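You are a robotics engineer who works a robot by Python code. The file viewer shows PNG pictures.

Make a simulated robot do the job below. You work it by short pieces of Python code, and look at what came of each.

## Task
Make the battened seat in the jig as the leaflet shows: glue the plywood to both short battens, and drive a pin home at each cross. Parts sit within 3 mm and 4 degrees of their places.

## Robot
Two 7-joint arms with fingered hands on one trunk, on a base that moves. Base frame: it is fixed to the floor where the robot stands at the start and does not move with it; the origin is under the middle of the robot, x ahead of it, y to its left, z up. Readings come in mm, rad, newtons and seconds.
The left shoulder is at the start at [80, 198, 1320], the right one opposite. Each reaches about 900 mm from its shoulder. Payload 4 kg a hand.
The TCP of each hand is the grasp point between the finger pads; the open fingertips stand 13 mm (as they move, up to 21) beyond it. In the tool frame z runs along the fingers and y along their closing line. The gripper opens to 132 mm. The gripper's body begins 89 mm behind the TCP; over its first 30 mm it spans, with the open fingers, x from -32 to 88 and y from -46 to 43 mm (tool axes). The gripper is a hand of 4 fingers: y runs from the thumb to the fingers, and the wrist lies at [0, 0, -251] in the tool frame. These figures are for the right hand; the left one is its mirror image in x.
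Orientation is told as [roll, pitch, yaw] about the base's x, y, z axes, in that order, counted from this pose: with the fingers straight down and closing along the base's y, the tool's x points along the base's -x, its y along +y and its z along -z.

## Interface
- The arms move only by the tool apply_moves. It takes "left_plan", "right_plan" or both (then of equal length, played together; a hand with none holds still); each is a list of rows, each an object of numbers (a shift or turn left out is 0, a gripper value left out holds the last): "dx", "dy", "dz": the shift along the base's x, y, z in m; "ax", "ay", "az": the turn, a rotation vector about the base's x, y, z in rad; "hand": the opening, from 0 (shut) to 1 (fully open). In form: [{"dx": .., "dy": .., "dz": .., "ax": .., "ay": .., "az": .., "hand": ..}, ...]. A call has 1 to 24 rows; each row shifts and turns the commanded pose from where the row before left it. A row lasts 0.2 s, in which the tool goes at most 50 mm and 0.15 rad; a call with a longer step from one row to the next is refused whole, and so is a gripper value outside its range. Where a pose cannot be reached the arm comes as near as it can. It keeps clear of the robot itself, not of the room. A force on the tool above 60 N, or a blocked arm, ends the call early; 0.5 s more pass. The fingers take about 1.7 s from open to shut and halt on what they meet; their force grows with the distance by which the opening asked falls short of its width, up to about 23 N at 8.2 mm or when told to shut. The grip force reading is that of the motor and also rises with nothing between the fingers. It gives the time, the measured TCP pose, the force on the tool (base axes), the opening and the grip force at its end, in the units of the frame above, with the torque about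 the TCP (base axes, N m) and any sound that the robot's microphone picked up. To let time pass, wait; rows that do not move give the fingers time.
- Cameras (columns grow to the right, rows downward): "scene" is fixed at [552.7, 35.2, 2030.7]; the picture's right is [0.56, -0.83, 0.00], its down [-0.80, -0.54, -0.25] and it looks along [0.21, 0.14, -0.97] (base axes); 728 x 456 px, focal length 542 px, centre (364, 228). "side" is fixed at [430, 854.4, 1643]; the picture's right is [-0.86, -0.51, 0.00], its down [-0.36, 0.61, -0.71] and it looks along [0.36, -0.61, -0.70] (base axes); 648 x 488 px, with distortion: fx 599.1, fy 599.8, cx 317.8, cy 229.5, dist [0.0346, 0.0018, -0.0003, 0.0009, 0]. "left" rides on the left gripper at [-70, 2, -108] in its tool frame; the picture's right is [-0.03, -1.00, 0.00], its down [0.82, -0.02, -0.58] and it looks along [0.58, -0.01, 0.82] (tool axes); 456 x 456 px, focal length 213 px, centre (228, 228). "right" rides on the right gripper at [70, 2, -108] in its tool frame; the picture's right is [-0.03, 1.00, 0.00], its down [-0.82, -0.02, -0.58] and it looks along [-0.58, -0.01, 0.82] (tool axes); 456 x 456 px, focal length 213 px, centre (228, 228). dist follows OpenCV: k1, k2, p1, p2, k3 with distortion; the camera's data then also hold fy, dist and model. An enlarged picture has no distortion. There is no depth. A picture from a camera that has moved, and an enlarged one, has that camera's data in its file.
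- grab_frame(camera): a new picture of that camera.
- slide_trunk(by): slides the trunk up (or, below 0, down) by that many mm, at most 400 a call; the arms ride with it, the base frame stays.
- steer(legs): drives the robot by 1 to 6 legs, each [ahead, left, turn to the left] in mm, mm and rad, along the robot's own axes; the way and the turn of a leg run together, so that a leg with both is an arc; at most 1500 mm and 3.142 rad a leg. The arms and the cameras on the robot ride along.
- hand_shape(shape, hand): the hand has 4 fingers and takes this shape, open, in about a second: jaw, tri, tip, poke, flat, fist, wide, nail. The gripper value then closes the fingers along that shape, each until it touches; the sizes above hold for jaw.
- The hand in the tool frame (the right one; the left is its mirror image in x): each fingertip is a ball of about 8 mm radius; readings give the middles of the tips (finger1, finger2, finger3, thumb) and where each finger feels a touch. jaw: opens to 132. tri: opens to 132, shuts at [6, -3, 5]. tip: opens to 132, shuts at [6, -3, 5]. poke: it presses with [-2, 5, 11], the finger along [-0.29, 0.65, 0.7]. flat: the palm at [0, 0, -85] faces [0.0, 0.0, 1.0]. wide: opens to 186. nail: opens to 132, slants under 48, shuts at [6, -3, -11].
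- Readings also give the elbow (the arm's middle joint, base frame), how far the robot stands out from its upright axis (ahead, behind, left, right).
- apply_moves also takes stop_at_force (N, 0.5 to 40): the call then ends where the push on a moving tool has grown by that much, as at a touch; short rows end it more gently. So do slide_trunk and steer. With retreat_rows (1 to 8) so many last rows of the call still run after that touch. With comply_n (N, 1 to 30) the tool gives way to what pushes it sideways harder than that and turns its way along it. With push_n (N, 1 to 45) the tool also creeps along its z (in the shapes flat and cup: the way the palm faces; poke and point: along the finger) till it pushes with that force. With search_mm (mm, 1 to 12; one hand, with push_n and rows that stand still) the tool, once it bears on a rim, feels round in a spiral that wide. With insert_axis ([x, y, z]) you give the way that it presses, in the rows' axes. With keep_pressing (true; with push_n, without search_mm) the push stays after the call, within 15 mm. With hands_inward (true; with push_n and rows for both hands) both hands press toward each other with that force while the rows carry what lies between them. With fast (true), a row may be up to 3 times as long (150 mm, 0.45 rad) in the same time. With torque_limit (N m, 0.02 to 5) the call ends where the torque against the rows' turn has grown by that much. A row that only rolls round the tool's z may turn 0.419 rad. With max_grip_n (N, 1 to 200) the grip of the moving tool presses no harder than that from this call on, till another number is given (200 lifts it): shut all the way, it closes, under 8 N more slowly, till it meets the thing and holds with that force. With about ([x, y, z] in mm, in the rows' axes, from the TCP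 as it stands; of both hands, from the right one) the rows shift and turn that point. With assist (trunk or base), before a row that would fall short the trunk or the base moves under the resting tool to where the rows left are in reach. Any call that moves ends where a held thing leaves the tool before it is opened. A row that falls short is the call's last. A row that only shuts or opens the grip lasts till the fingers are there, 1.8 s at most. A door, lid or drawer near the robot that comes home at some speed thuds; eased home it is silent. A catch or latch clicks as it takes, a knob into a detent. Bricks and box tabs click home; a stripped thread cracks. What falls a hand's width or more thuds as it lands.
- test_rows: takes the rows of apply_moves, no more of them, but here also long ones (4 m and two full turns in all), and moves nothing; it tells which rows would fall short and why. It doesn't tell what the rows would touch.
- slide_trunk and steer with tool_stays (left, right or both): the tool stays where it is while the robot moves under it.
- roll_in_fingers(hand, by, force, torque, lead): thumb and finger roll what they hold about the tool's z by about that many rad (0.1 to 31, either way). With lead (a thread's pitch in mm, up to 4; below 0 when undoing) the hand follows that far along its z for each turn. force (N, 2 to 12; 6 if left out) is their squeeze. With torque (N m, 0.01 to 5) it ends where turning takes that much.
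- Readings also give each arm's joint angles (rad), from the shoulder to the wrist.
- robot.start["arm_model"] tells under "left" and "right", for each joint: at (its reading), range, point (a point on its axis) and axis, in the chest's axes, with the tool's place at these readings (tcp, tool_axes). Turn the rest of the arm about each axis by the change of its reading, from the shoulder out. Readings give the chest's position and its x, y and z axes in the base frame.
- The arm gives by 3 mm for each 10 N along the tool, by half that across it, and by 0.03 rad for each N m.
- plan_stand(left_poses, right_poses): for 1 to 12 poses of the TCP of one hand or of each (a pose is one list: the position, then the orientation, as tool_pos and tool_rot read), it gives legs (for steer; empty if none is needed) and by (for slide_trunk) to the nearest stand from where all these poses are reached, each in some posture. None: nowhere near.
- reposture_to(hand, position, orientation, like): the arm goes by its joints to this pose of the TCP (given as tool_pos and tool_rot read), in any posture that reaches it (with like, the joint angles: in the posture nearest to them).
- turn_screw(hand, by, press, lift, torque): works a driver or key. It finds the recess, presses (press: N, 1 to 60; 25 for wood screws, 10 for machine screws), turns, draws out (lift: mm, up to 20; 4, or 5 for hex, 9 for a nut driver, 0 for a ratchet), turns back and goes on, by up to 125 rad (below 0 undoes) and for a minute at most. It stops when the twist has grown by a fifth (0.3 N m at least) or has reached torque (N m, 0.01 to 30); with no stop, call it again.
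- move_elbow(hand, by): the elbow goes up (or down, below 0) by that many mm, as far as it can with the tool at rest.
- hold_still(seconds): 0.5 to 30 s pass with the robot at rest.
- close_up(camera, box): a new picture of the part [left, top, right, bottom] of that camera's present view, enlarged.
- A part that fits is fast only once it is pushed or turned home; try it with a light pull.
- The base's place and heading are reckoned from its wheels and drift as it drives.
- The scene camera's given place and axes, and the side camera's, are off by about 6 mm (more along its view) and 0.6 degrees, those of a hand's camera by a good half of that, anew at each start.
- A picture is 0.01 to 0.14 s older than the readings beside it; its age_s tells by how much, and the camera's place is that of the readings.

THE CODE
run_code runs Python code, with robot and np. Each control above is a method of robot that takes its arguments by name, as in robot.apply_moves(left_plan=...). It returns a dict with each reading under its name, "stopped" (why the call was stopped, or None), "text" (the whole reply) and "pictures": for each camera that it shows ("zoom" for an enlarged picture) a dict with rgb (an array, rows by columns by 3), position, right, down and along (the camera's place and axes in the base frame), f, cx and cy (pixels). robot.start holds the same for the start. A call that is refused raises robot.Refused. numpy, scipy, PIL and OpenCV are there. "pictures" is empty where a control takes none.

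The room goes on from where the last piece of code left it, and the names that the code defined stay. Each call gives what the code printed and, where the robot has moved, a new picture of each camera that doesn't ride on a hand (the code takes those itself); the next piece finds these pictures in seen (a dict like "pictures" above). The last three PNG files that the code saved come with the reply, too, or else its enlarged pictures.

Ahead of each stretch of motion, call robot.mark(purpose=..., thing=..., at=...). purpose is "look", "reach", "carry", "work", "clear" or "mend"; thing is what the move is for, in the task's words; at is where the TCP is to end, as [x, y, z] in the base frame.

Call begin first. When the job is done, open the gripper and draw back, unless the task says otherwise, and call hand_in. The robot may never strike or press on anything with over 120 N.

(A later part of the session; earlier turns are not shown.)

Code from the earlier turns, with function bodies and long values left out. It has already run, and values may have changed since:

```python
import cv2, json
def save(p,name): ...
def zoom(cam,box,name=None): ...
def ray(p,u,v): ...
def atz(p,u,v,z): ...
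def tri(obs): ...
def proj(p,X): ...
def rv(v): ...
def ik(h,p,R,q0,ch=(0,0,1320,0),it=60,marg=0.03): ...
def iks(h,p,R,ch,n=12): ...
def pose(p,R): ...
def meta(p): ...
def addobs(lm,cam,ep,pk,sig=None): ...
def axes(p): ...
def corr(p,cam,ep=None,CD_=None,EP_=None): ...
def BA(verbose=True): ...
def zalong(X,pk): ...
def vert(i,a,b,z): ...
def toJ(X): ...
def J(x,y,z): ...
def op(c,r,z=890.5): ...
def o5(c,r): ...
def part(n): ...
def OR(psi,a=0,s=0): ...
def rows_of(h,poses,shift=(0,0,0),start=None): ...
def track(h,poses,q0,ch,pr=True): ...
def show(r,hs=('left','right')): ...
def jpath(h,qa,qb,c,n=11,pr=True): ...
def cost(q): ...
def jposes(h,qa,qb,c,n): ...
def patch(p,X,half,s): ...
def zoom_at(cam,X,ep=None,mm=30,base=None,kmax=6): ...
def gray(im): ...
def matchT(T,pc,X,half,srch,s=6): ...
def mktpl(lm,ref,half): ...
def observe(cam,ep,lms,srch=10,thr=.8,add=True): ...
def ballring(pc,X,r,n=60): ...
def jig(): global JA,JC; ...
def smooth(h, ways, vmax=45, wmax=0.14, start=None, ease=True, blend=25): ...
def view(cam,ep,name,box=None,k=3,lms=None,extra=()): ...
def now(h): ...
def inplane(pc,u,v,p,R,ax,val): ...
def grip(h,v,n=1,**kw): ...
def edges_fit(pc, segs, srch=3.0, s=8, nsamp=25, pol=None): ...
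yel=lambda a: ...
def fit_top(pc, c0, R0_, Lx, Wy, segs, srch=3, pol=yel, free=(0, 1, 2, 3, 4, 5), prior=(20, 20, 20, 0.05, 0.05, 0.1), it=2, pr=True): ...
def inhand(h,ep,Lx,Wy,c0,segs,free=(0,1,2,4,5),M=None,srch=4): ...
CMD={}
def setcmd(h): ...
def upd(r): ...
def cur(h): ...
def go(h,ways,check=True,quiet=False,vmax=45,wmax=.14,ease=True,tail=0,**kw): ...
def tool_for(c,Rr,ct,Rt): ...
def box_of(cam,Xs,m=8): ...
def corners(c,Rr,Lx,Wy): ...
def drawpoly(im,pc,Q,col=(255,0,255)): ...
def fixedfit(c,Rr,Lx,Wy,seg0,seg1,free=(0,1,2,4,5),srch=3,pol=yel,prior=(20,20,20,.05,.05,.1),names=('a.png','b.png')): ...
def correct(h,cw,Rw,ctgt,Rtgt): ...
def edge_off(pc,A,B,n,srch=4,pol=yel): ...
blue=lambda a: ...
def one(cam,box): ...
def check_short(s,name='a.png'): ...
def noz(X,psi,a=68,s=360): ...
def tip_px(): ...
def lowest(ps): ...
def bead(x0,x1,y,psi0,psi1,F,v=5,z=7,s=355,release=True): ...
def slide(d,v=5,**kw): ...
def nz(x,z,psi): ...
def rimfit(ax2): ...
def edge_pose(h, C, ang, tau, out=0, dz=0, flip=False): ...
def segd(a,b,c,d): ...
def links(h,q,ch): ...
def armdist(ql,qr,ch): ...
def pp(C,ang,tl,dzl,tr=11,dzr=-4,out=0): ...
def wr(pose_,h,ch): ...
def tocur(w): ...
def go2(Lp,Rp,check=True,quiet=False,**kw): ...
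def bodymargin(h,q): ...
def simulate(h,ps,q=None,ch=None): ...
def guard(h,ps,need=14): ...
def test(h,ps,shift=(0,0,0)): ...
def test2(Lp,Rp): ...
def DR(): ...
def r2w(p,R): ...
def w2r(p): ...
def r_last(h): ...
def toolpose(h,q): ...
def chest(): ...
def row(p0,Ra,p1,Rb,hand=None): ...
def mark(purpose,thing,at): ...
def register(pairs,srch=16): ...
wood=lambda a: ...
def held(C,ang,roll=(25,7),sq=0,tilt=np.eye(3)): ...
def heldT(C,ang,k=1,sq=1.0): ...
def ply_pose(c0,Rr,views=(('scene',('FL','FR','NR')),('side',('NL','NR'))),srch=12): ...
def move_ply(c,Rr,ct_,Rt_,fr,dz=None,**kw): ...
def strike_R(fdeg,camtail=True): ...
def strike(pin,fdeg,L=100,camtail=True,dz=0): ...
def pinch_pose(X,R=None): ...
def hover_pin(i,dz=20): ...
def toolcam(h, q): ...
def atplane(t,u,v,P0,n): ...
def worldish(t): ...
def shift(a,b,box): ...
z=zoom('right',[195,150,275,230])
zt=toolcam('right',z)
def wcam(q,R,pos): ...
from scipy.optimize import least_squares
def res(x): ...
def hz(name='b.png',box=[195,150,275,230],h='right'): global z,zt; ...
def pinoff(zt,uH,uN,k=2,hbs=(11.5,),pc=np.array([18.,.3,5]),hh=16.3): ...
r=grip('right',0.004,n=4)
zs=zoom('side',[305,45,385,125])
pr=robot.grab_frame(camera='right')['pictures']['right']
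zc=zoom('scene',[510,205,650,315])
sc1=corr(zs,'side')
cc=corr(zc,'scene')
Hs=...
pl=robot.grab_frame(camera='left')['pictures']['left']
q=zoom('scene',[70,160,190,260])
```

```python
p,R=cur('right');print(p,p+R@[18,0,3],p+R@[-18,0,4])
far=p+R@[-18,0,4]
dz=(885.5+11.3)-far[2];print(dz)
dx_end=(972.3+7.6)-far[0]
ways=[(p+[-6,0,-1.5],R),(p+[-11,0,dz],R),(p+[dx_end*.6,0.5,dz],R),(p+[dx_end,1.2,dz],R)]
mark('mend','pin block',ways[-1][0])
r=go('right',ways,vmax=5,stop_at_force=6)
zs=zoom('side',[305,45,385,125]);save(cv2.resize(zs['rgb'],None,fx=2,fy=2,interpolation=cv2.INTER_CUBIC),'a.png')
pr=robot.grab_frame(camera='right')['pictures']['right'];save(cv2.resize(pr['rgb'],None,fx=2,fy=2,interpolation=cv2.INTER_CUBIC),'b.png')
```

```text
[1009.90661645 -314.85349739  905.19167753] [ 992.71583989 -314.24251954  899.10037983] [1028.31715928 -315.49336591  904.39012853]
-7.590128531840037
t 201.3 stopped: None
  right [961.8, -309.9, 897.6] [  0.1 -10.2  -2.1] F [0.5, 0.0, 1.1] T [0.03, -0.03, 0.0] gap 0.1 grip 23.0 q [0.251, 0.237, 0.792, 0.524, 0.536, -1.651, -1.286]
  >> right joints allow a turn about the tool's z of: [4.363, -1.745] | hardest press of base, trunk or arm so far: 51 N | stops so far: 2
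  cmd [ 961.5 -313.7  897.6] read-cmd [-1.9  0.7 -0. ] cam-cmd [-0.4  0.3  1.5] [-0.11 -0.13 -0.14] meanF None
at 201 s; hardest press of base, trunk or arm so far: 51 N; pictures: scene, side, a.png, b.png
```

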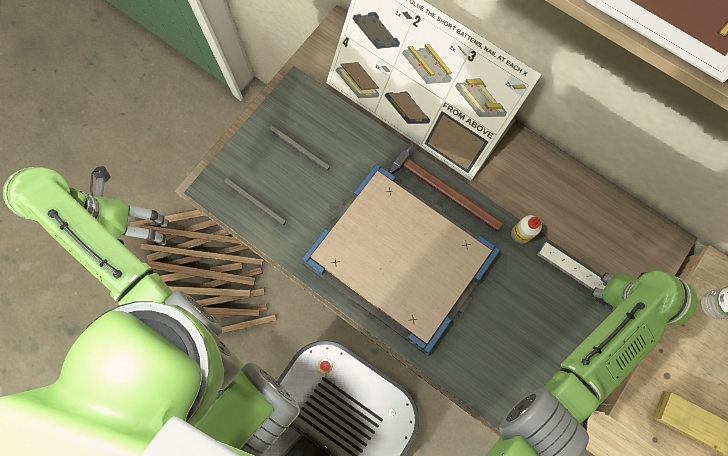

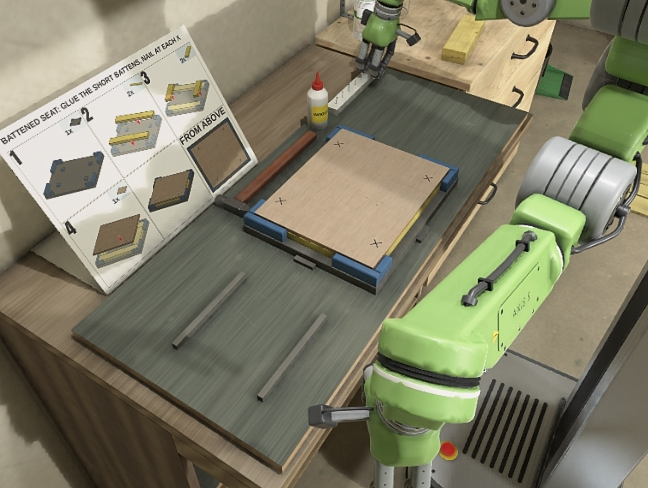

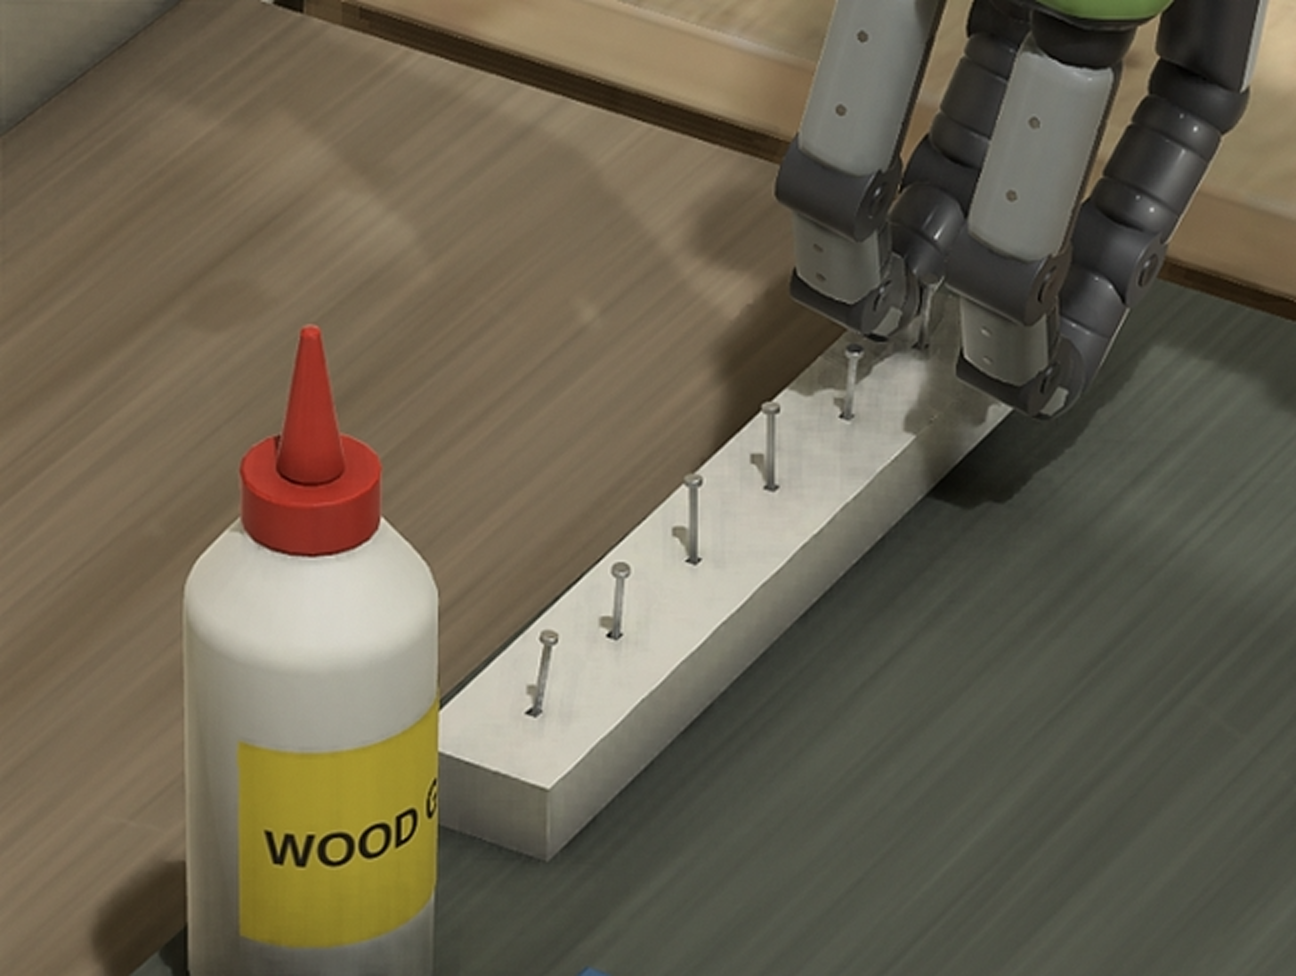

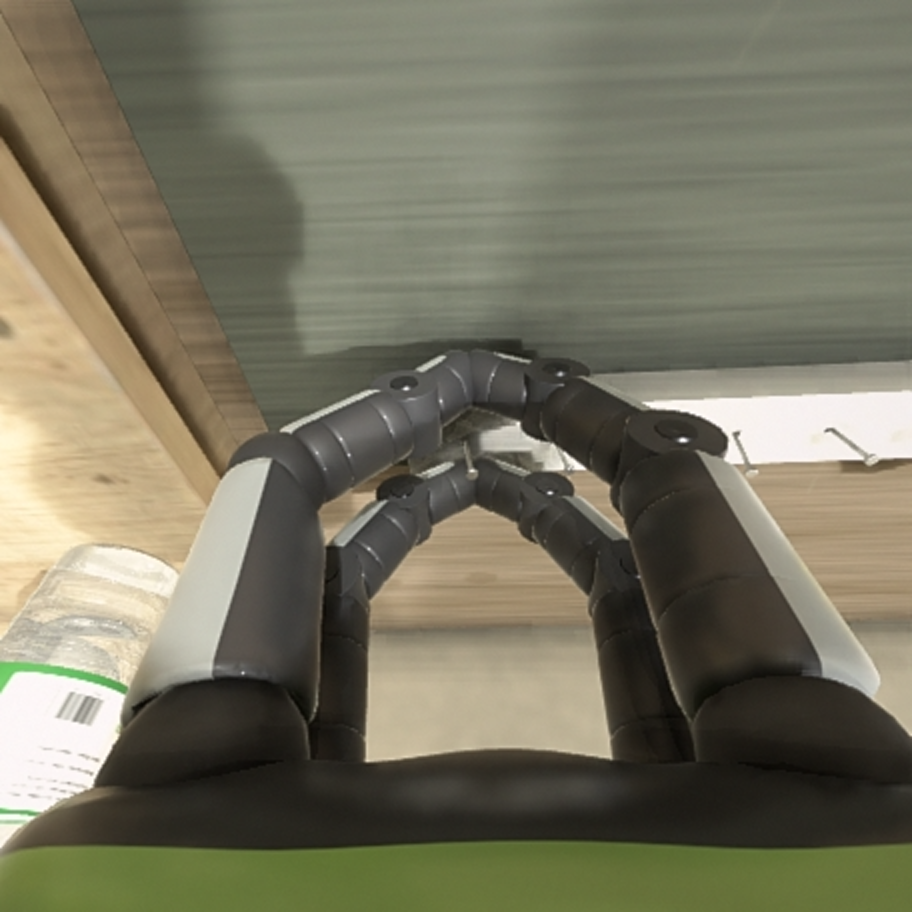

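```python
sc1=corr(zs,'side')
Hs={5:atz(sc1,923/2,345/2,885.5),4:atz(sc1,846/2,416/2,885.5),3:atz(sc1,771/2,487/2,885.5),2:atz(sc1,693/2,560/2,885.5),1:atz(sc1,614/2,635/2,885.5),0:atz(sc1,534/2,712/2,885.5)}
print({k:v.round(1) for k,v in Hs.items()})
Rv=OR(-92.2,0,0);print(Rv.round(3))
p,R=cur('right')
def nailpose(X,R=Rv): return (np.array(X)-R@[18,0,-1],R)
hov=nailpose(Hs[5]+[0,0,16+45])
ways=[(p+[3,0,8],R),(p+[4,-2,32],R),hov,nailpose(Hs[5]+[0,0,14])]
ps=smooth('right',ways,45,.14);print(len(ps),test('right',ps[::-1][:24][::-1])['text'])
Q,E,Mg=simulate('right',ps);print(Q[-1].round(2),E.max(),Mg.min())
print(chest())
```

```text
{5: array([ 973.2, -315.4,  885.5]), 4: array([ 974.1, -284.6,  885.5]), 3: array([ 974.6, -254.7,  885.5]), 2: array([ 975.3, -224.7,  885.5]), 1: array([ 975.8, -194.8,  885.5]), 0: array([ 976.1, -164.9,  885.5])}
[[ 0.038  0.999  0.   ]
 [ 0.999 -0.038  0.   ]
 [ 0.     0.    -1.   ]]
15 every row is in reach
right fingertips at the last pose, as now bent (base frame): [[977.0, -313.0, 896.0], [977.0, -349.0, 896.0], [971.0, -349.0, 896.0], [971.0, -313.0, 896.0]]
[ 0.27  0.7   0.5   0.15  0.48 -1.61  0.26] 0.0035705224070116566 152.3397092019274
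(np.float64(344.2165707945831), np.float64(7.845731080166745), np.float64(1407.0000000000002), np.float64(0.6057874209350944))
at 201 s; hardest press of base, trunk or arm so far: 51 N; pictures: scene, side
```

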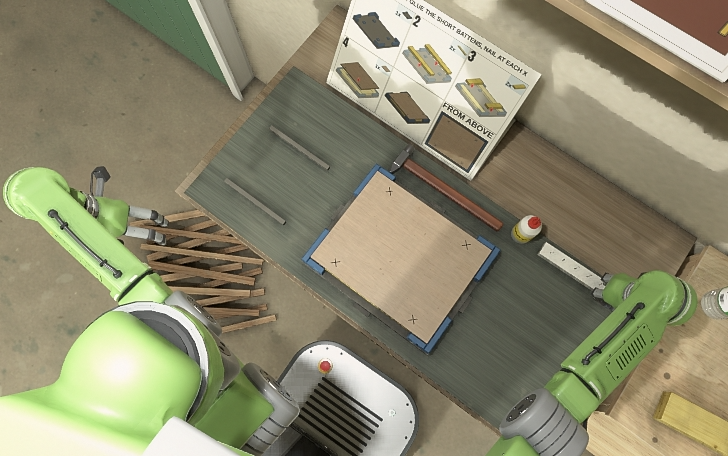

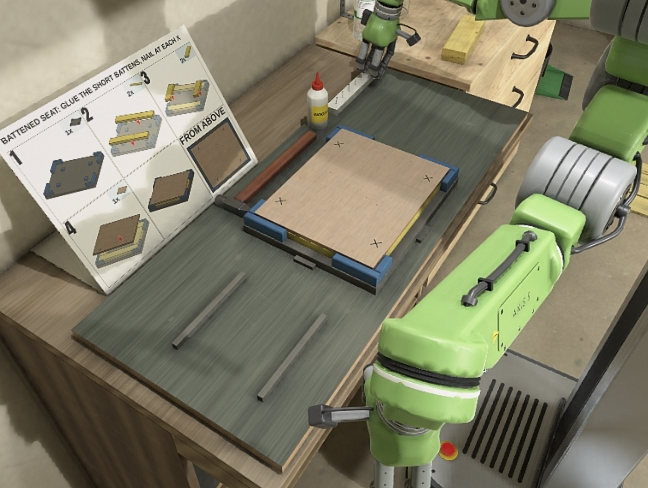

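```python
p,R=cur('right')
hov=nailpose(Hs[5]+[0,0,16+38])
mark('reach','pin',hov[0])
r=go('right',[(p+[3,0,8],R,0.1),(p+[4,-2,32],R,0.3),(hov[0],hov[1],0.9)],vmax=25)
r=robot.hand_shape(shape='nail',hand='right');show(r,('right',));print(r['right_fingertips'])
r=grip('right',0.075,n=3)
hz('b.png',[175,140,295,260])
zs=zoom('side',[330,15,400,95]);save(cv2.resize(zs['rgb'],None,fx=2,fy=2,interpolation=cv2.INTER_CUBIC),'a.png')
```

```text
t 204.6 stopped: None
  right [976.4, -330.3, 939.2] [  0.   -0.2 -92.5] F [0.7, -0.2, -0.1] T [0.02, -0.05, 0.02] gap 93.1 grip 0.0 q [0.262, 0.585, 0.737, 0.155, 0.548, -1.777, 0.339]
  >> right joints allow a turn about the tool's z of: [2.618, -3.491] | hardest press of base, trunk or arm so far: 51 N | stops so far: 2
  cmd [ 972.5 -333.4  938.5] read-cmd [1.7 0.  0.7] cam-cmd [-1.9 -0.3  2.5] [-0.37  0.09 -0.06] meanF None
t 205.6 stopped: None
  right [976.6, -330.3, 939.3] [  0.   -0.3 -92.4] F [-0.1, 0.5, -0.3] T [-0.01, 0.01, -0.01] gap 130.5 grip 0.1 q [0.262, 0.585, 0.737, 0.157, 0.548, -1.777, 0.337]
  >> hardest press of base, trunk or arm so far: 51 N | stops so far: 2
[[18.4, 73.9, 4.4], [-18.0, 73.4, 4.7], [-17.7, -73.5, 5.2], [17.9, -73.7, 5.3]]
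t 208.8 stopped: None
  right [976.6, -330.3, 939.3] [  0.   -0.3 -92.4] F [0.3, -1.2, 0.9] T [0.0, 0.01, 0.0] gap 9.3 grip 0.1 q [0.262, 0.585, 0.737, 0.157, 0.548, -1.777, 0.337]
  >> right joints allow a turn about the tool's z of: [2.618, -3.491] | hardest press of base, trunk or arm so far: 51 N | stops so far: 2
  tips [[17.7, 13.3, -11.2], [-18.0, 12.3, -11.7], [-17.1, -11.7, -10.4], [17.8, -13.2, -11.5]] []
at 209 s; hardest press of base, trunk or arm so far: 51 N; pictures: scene, side, b.png, a.png
```

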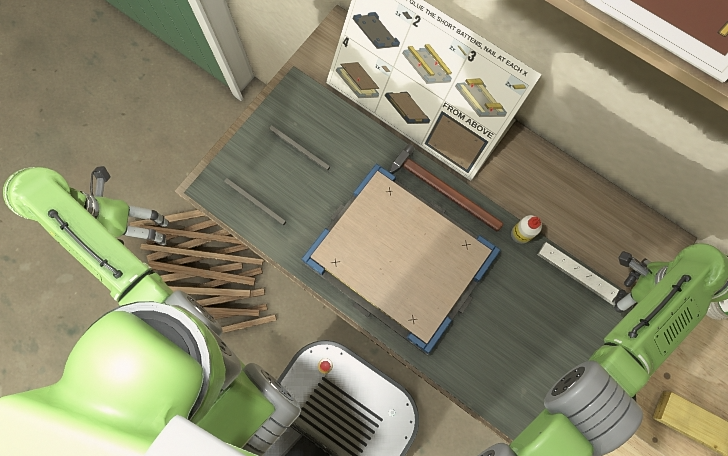

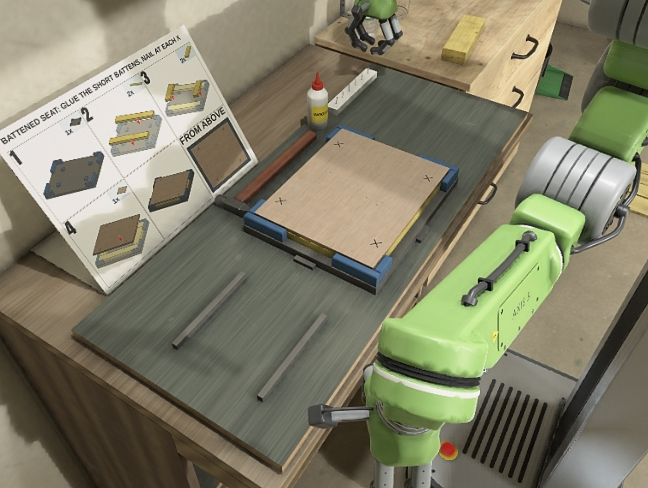

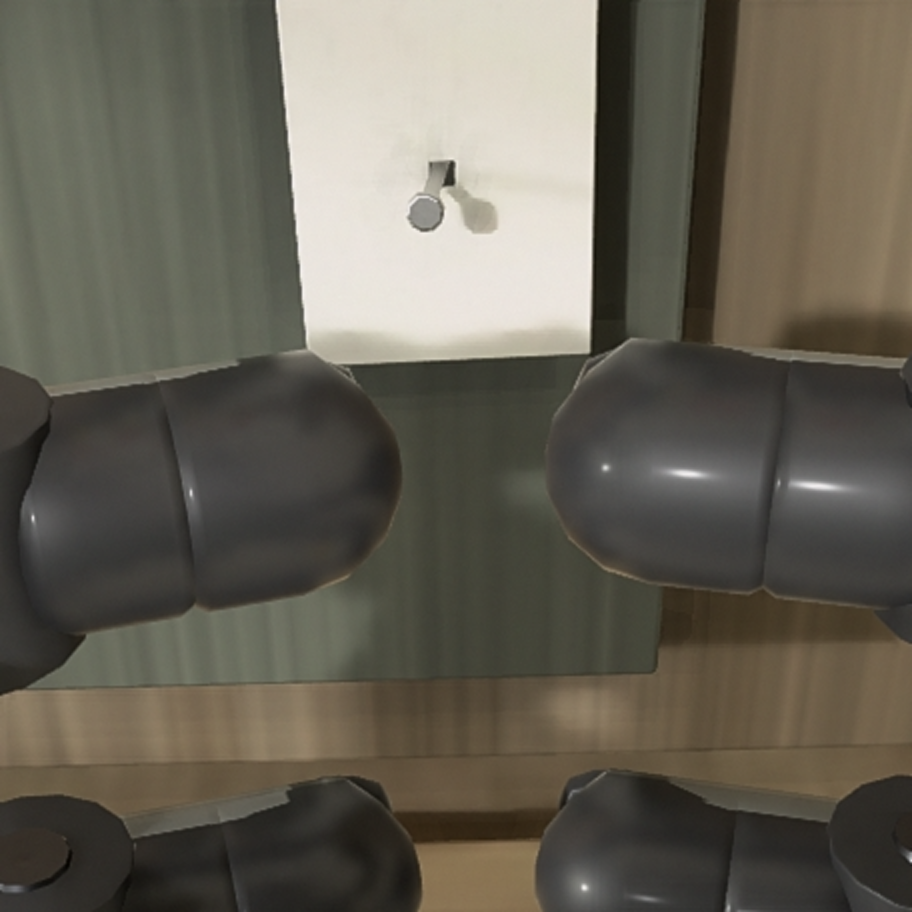

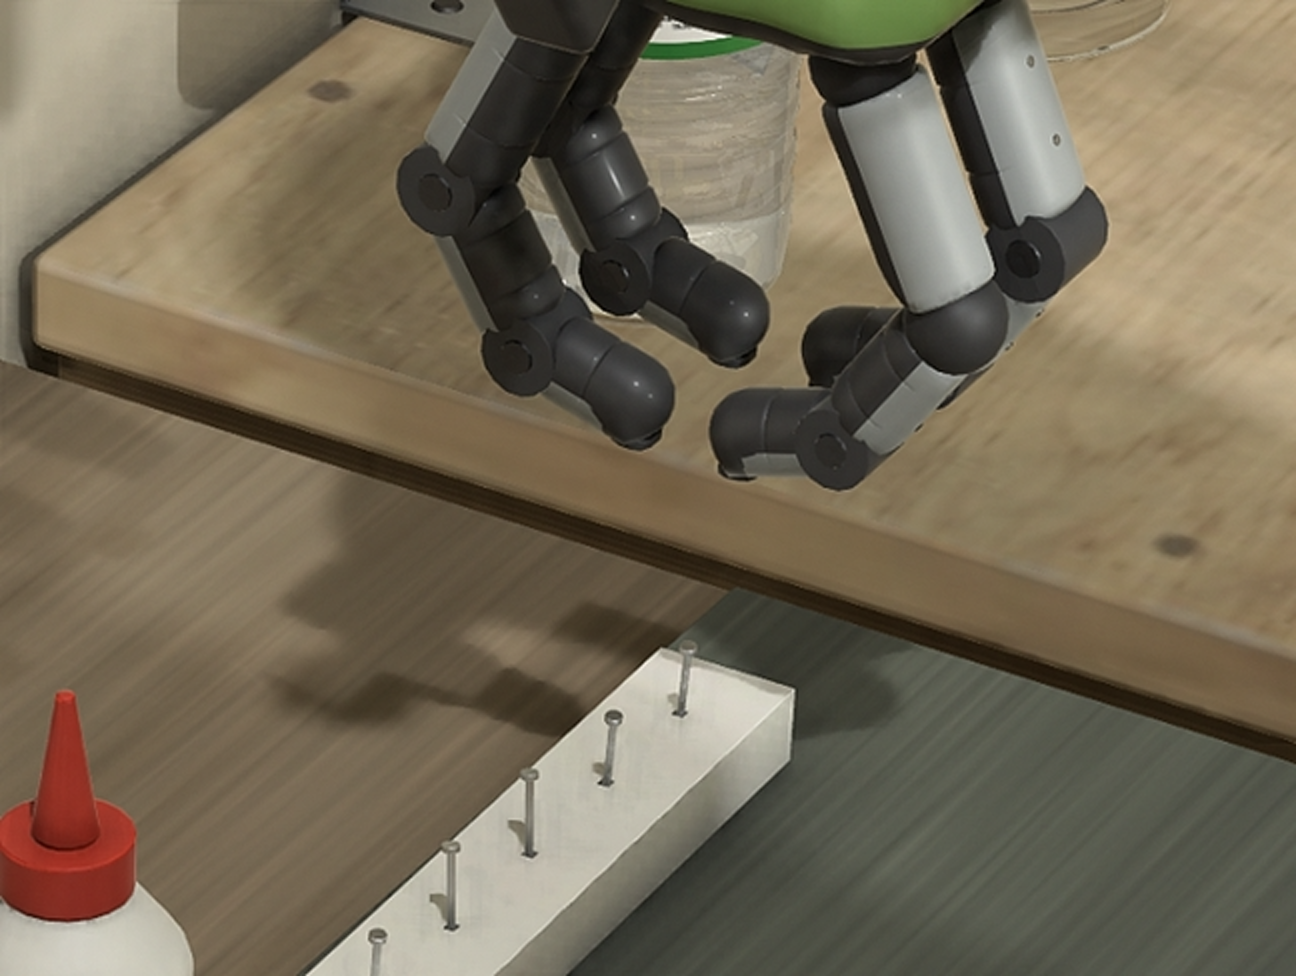

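```python
za=zoom('right',[192,20,272,100]);zb=zoom('right',[192,95,272,175]);zn=zoom('right',[197,165,277,245]);zn2=zoom('right',[197,215,277,295])
U=lambda q,k=2:cv2.resize(q['rgb'],None,fx=k,fy=k,interpolation=cv2.INTER_CUBIC)
save(np.hstack([U(za),U(zb)]),'b.png');save(np.hstack([U(zn),U(zn2)]),'c.png')
zs2=zoom('side',[352,35,392,65]);save(U(zs2),'a.png');print(zs2['f'])
```

```text
9017.1
at 209 s; hardest press of base, trunk or arm so far: 51 N; pictures: b.png, c.png, a.png
```

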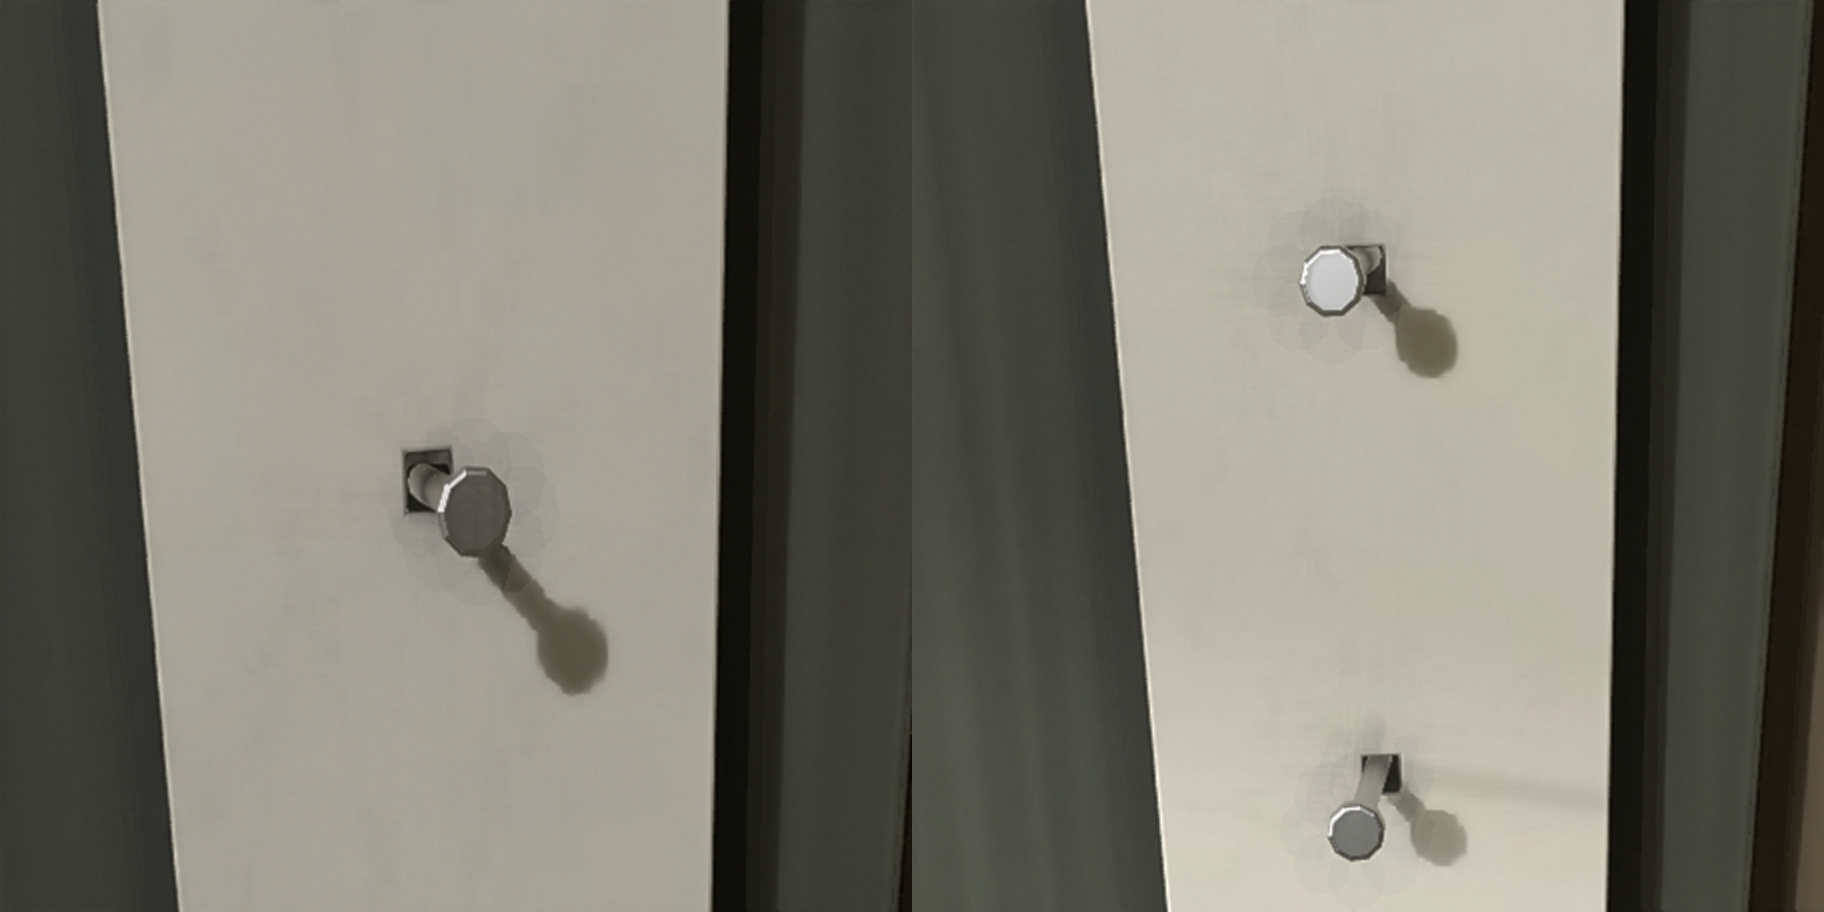

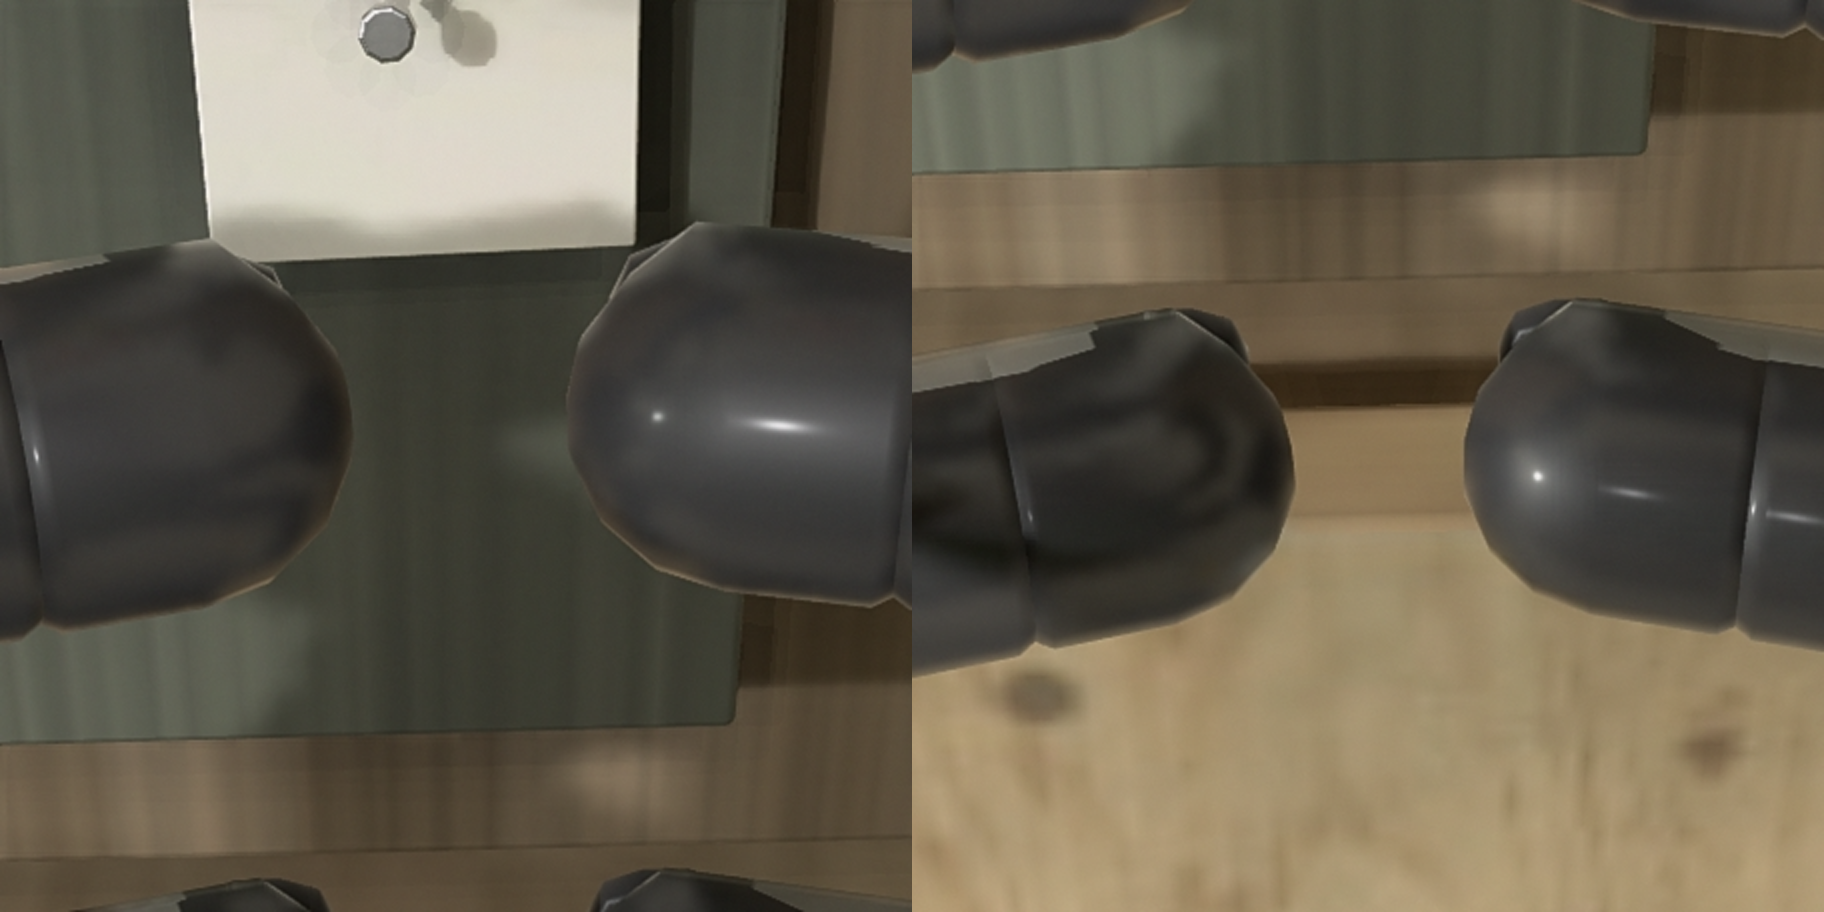

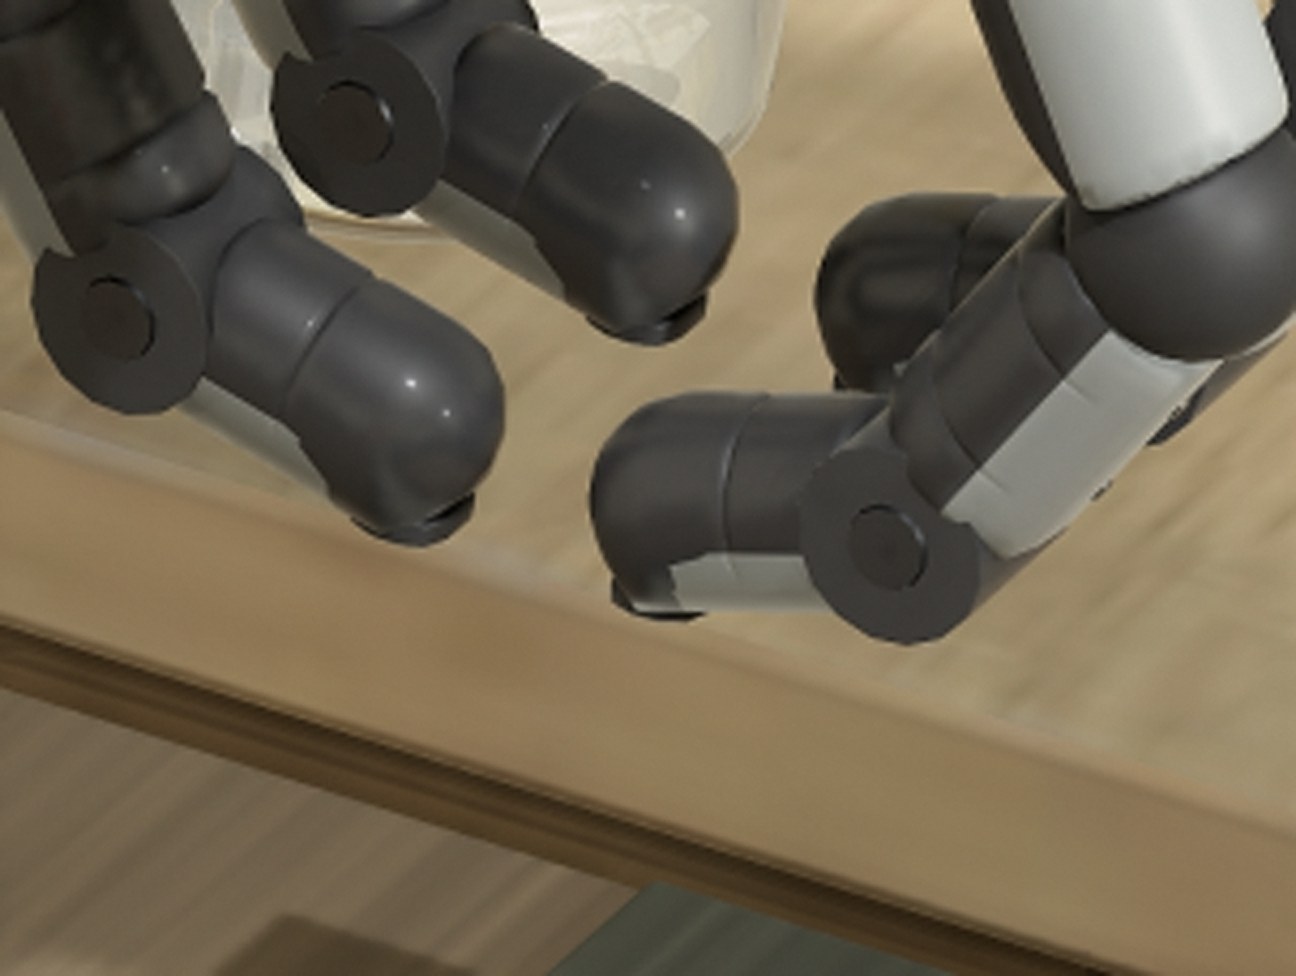

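```python
sc1=corr(zs,'side');sc2=corr(zs2,'side')
Hs={5:atz(sc1,681/2,713/2,885.5),4:atz(sc1,606/2,782/2,885.5),3:atz(sc1,530/2,853/2,885.5),2:atz(sc1,451/2,926/2,885.5)}
print({k:v.round(2) for k,v in Hs.items()})
Hm=np.mean(list(Hs.values()),0);d=Hs[2]-Hs[5];d/=np.linalg.norm(d)
HB={i:Hm+d*30*(3.5-i) for i in range(6)};print({k:v.round(2) for k,v in HB.items()})
def pnp(obs,R,p0,extra=None):
    def res(x):
        Rr=rv(x[3:6])@R
        return np.concatenate([proj(wcam(q,Rr,x[:3]),X)-[u/2,v/2] for q,u,v,X in obs]+[x[3:6]/0.003])
    x0=np.r_[p0+R@zt['position'],0,0,0];s=least_squares(res,x0)
    Rr=rv(s.x[3:6])@R;pt=s.x[:3]-Rr@zt['position']
    print('pnp tcp-cmd',(pt-p0).round(2),np.degrees(s.x[3:]).round(2),s.fun.round(1))
    return s.x[:3],Rr,pt
p,R=cur('right')
c,Rr,pt=pnp([(za,428,481,HB[3]),(zb,451,268,HB[4]),(zb,469,773,HB[5])],R,p)
W=lambda q:wcam(q,Rr,c)
for nm,a,b in[('thumb',(zn,169,430),(692,496)),('f1',(zn,751,405),(402,417)),('f3',(zn2,1294-912-152,478),(815+100,295)),('f2',(zn2,1464-912+152,462),(637,212))]:
    X,e=tri([(W(a[0]),a[1]/2,a[2]/2),(sc2,b[0]/2,b[1]/2)]);print(nm,X.round(2),'tool',(Rr.T@(X-pt)).round(2),np.round(e,2))
Nh,e=tri([(W(zb),(1356-912)/2,832/2),(sc1,687/2,647/2)]);print('head5',Nh.round(2),(Nh-HB[5]).round(2),e)
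X,e=tri([(W(zb),(1332-912)/2,280/2),(sc1,613/2,716/2)]);print('head4',(X-HB[4]).round(2),e)
X,e=tri([(W(za),475/2,511/2),(sc1,529/2,773/2)]);print('head3',(X-HB[3]).round(2),e)
# nail front edge of finger1, seen from the side: put it on the plane x_tool=18
for u,v in[(463,527),(461,520),(452,520)]:
    o,dd=ray(sc2,u/2,v/2);n=Rr[:,0];X=o+dd*((pt+18*n-o)@n)/(dd@n);print('nail',(Rr.T@(X-pt)).round(2))
for u,v in[(402,417)]:
    o,dd=ray(sc2,u/2,v/2);n=Rr[:,0];X=o+dd*((pt+18*n-o)@n)/(dd@n);print('ball',(Rr.T@(X-pt)).round(2))
```

```text
{5: array([ 972.38, -314.46,  885.5 ]), 4: array([ 973.27, -284.56,  885.5 ]), 3: array([ 973.96, -254.68,  885.5 ]), 2: array([ 974.8 , -224.65,  885.5 ])}
{0: array([ 976.43, -164.62,  885.5 ]), 1: array([ 975.62, -194.61,  885.5 ]), 2: array([ 974.81, -224.6 ,  885.5 ]), 3: array([ 974.01, -254.59,  885.5 ]), 4: array([ 973.2 , -284.58,  885.5 ]), 5: array([ 972.39, -314.57,  885.5 ])}
pnp tcp-cmd [-0.34  2.22  1.34] [ 0.01 -0.   -0.16] [ 0.6 -0.1 -0.1  0.2 -0.6 -0.1  0.  -0.  -0.9]
thumb [ 960.71 -312.82  949.78] tool [ 17.85 -12.23  -9.94] [0.15 0.15]
f1 [ 986.49 -314.12  948.72] tool [17.61 13.59 -8.88] [0.05 0.05]
f3 [ 959.66 -349.41  950.18] tool [-18.75 -11.77 -10.34] [0.25 0.25]
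f2 [ 984.62 -350.53  949.92] tool [-18.84  13.21 -10.08] [0.09 0.09]
head5 [ 970.97 -312.79  901.15] [-1.43  1.78 15.65] [0.23774727121179132, 0.2377472712119768]
head4 [-1.62  1.83 15.72] [0.11493864687661713, 0.11493864687657496]
head3 [ 1.95 -2.02 15.6 ] [0.0034204164990735363, 0.0034204164991607036]
nail [18.    7.53 -1.53]
nail [18.    7.74 -2.06]
nail [18.    8.53 -1.83]
ball [18.   13.43 -9.1 ]
at 209 s; hardest press of base, trunk or arm so far: 51 N; pictures: none, as the robot has not moved
```

```python
p,R=cur('right');tg=p+[-1.2,0.55,-41.4]
mark('reach','pin',tg)
r=go('right',[(tg+[0,0,14],R,None,20),(tg,R,None,7)],tail=1)
hz('b.png',[197,160,277,240])
zs2=zoom('side',[350,58,390,88]);save(U(zs2),'a.png')
```

```text
t 210.1 stopped: None
  right [974.0, -329.5, 898.0] [  0.   -0.3 -92.4] F [0.0, -0.4, -0.8] T [0.0, -0.04, -0.01] gap 9.3 grip 0.1 q [0.262, 0.642, 0.569, 0.175, 0.494, -1.653, 0.283]
  >> right joints allow a turn about the tool's z of: [2.618, -3.316] | hardest press of base, trunk or arm so far: 51 N | stops so far: 2
  cmd [ 971.3 -332.8  897.1] read-cmd [0.5 0.3 0.9] cam-cmd [ 0.2 -0.7  2. ] [-0.32  0.05  0.04] meanF None
at 210 s; hardest press of base, trunk or arm so far: 51 N; pictures: scene, side, b.png, a.png
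```

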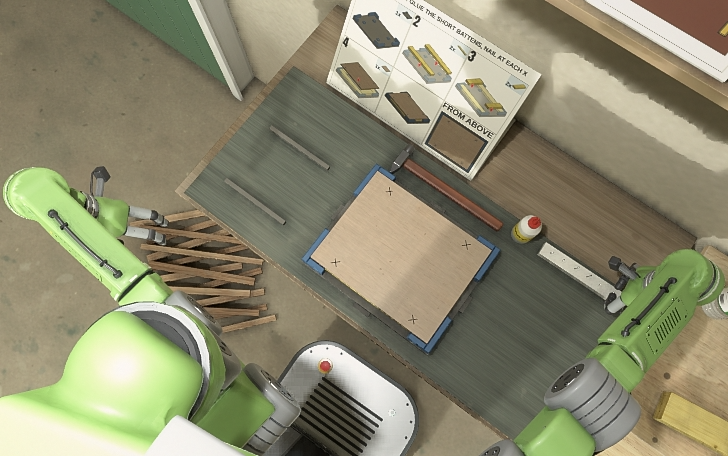

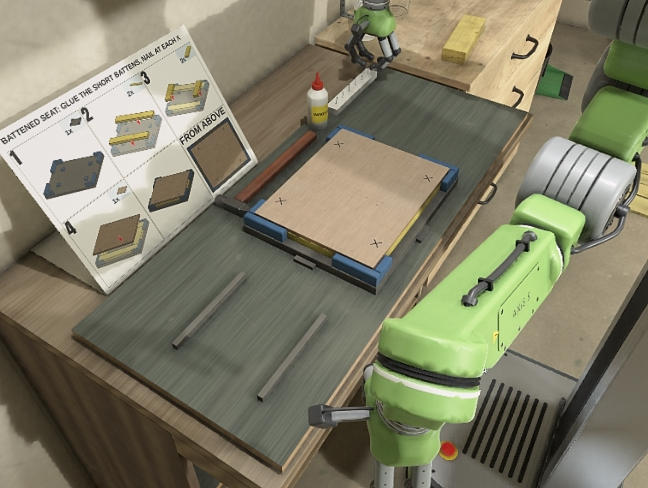

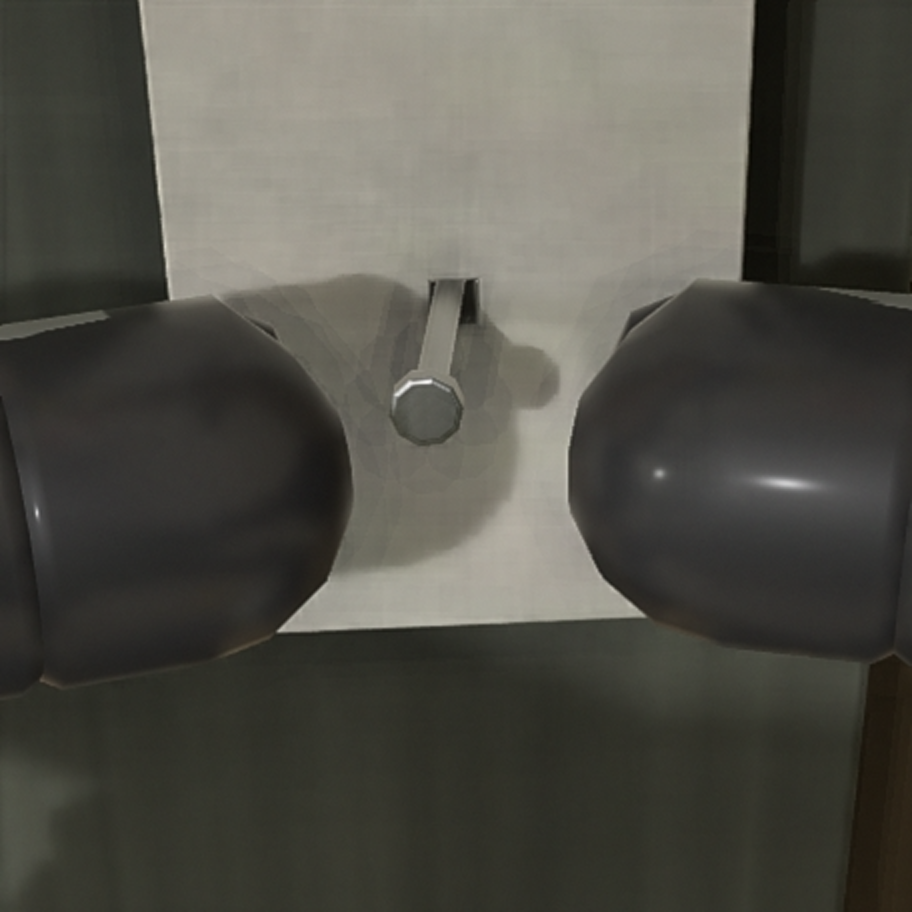

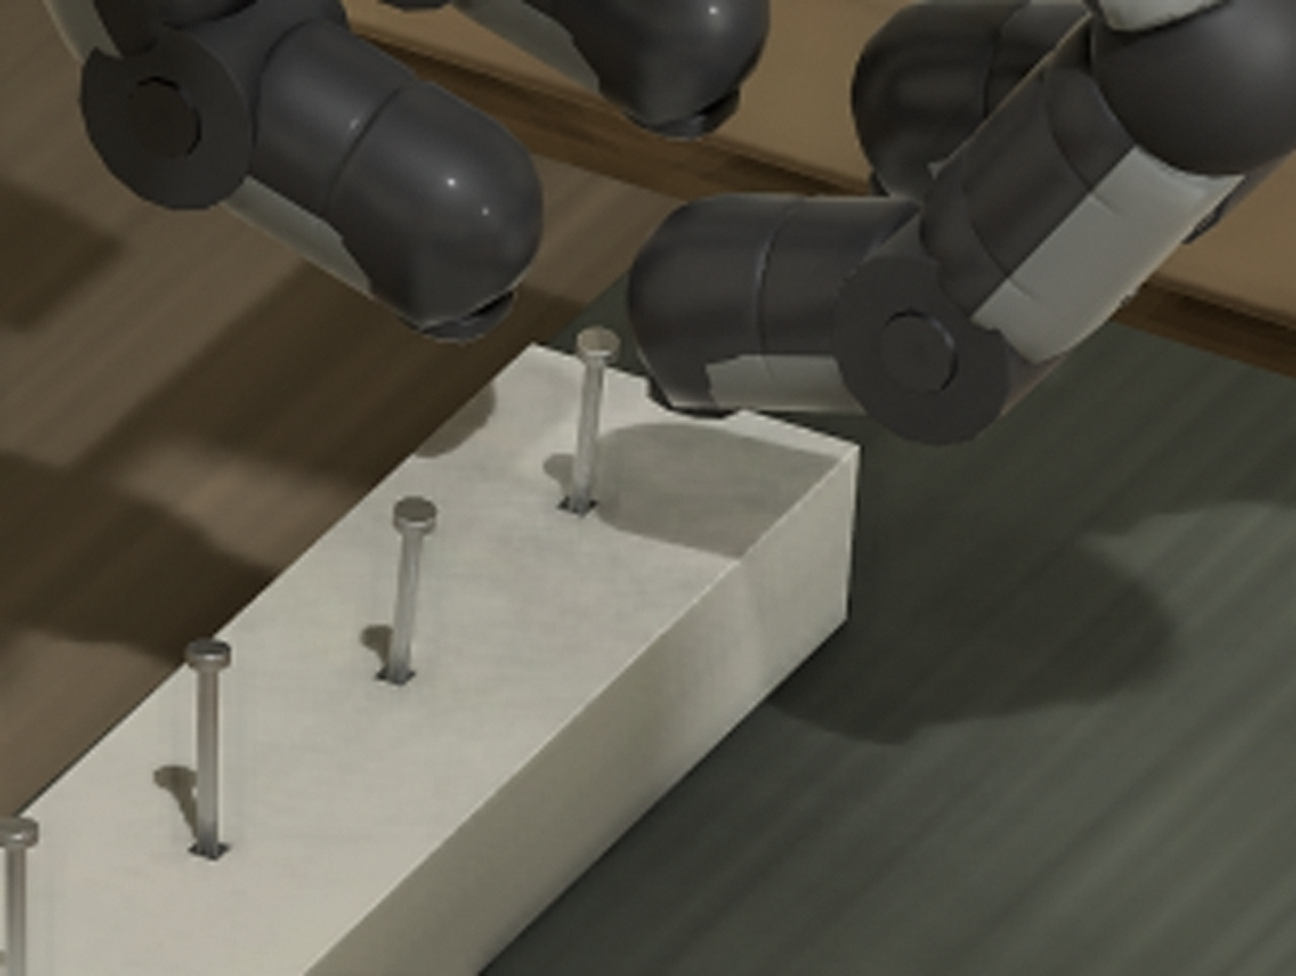

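```python
print('B seen',atplane(zt,460/2,472/2,[18,0,0],np.array([1.,0,0])),atplane(zt,460/2,472/2,[0,0,-11.2],np.array([0,0,1.])))
def relfit(z,zt,sc,uB,uH,uN,sB,sH,sN,zH=885.5,R=None):
    R=CMD['right'][1] if R is None else R
    Bt=atplane(zt,uB[0]/2,uB[1]/2,[0,0,-11.2],np.array([0,0,1.]));H=atz(sc,sH[0]/2,sH[1]/2,zH)
    def res(c):
        B=c+R@(Bt-zt['position'])
        return np.r_[(proj(wcam(z,R,c),H)-np.array(uH)/2)/10,(proj(sc,B)-np.array(sB)/2)/6]
    s=least_squares(res,CMD['right'][0]+R@zt['position']);c=s.x;B=c+R@(Bt-zt['position'])
    N,e=tri([(wcam(z,R,c),uN[0]/2,uN[1]/2),(sc,sN[0]/2,sN[1]/2)])
    print('res',s.fun.round(2),np.round(e,2),'| B-H',(B-H).round(2),'N-H',(N-H).round(2),'N-B',(N-B).round(2),'| B-cmd',(B-CMD['right'][0]).round(2))
    return B,H,N
B,H,N=relfit(z,zt,corr(zs2,'side'),(460,472),(454,300),(427,411),(585.5,255),(577,506),(597,342))
```

```text
B seen [18.          0.56577105 -9.82564583] [ 18.73509357   0.52372661 -11.2       ]
res [ 0.05 -0.04 -0.06  0.01] [0.06 0.06] | B-H [-0.44  2.48 23.56] N-H [-1.7   1.73 15.95] N-B [-1.26 -0.75 -7.61] | B-cmd [ 0.72 20.99 11.96]
at 210 s; hardest press of base, trunk or arm so far: 51 N; pictures: none, as the robot has not moved
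```

```python
p,R=cur('right');tg=p+[0,-0.5,-0.7]
mark('reach','pin',tg)
rows=rows_of('right',[(tg,R,0.075),(tg,R,0.075),(tg,R,0.0),(tg,R,0.0),(tg,R,0.0)])
r=robot.apply_moves(right_plan=rows,max_grip_n=5);CMD['right']=(tg,R);show(r,('right',));print(r.get('right_touch'),r.get('right_mean force'),r['right_fingertips'])
hz('b.png',[197,160,277,240])
zs2=zoom('side',[350,58,390,88]);save(U(zs2),'a.png')
```

```text
t 211.8 stopped: None
  right [973.7, -331.2, 898.0] [  0.   -0.3 -92.4] F [0.8, -0.5, 0.6] T [0.05, 0.02, 0.0] gap 0.0 grip 5.1 q [0.264, 0.635, 0.571, 0.188, 0.499, -1.665, 0.286]
  >> right joints allow a turn about the tool's z of: [2.618, -3.316] | hardest press of base, trunk or arm so far: 51 N | stops so far: 2
[[18.5, 0.5, -5.6], None, None, [18.8, -1.9, -6.1]] [0.09, 0.24, 0.42] [[18.6, 5.9, -10.9], [-17.9, 6.2, -11.3], [-18.2, -5.5, -10.7], [17.9, -7.9, -11.3]]
at 212 s; hardest press of base, trunk or arm so far: 51 N; pictures: scene, side, b.png, a.png
```

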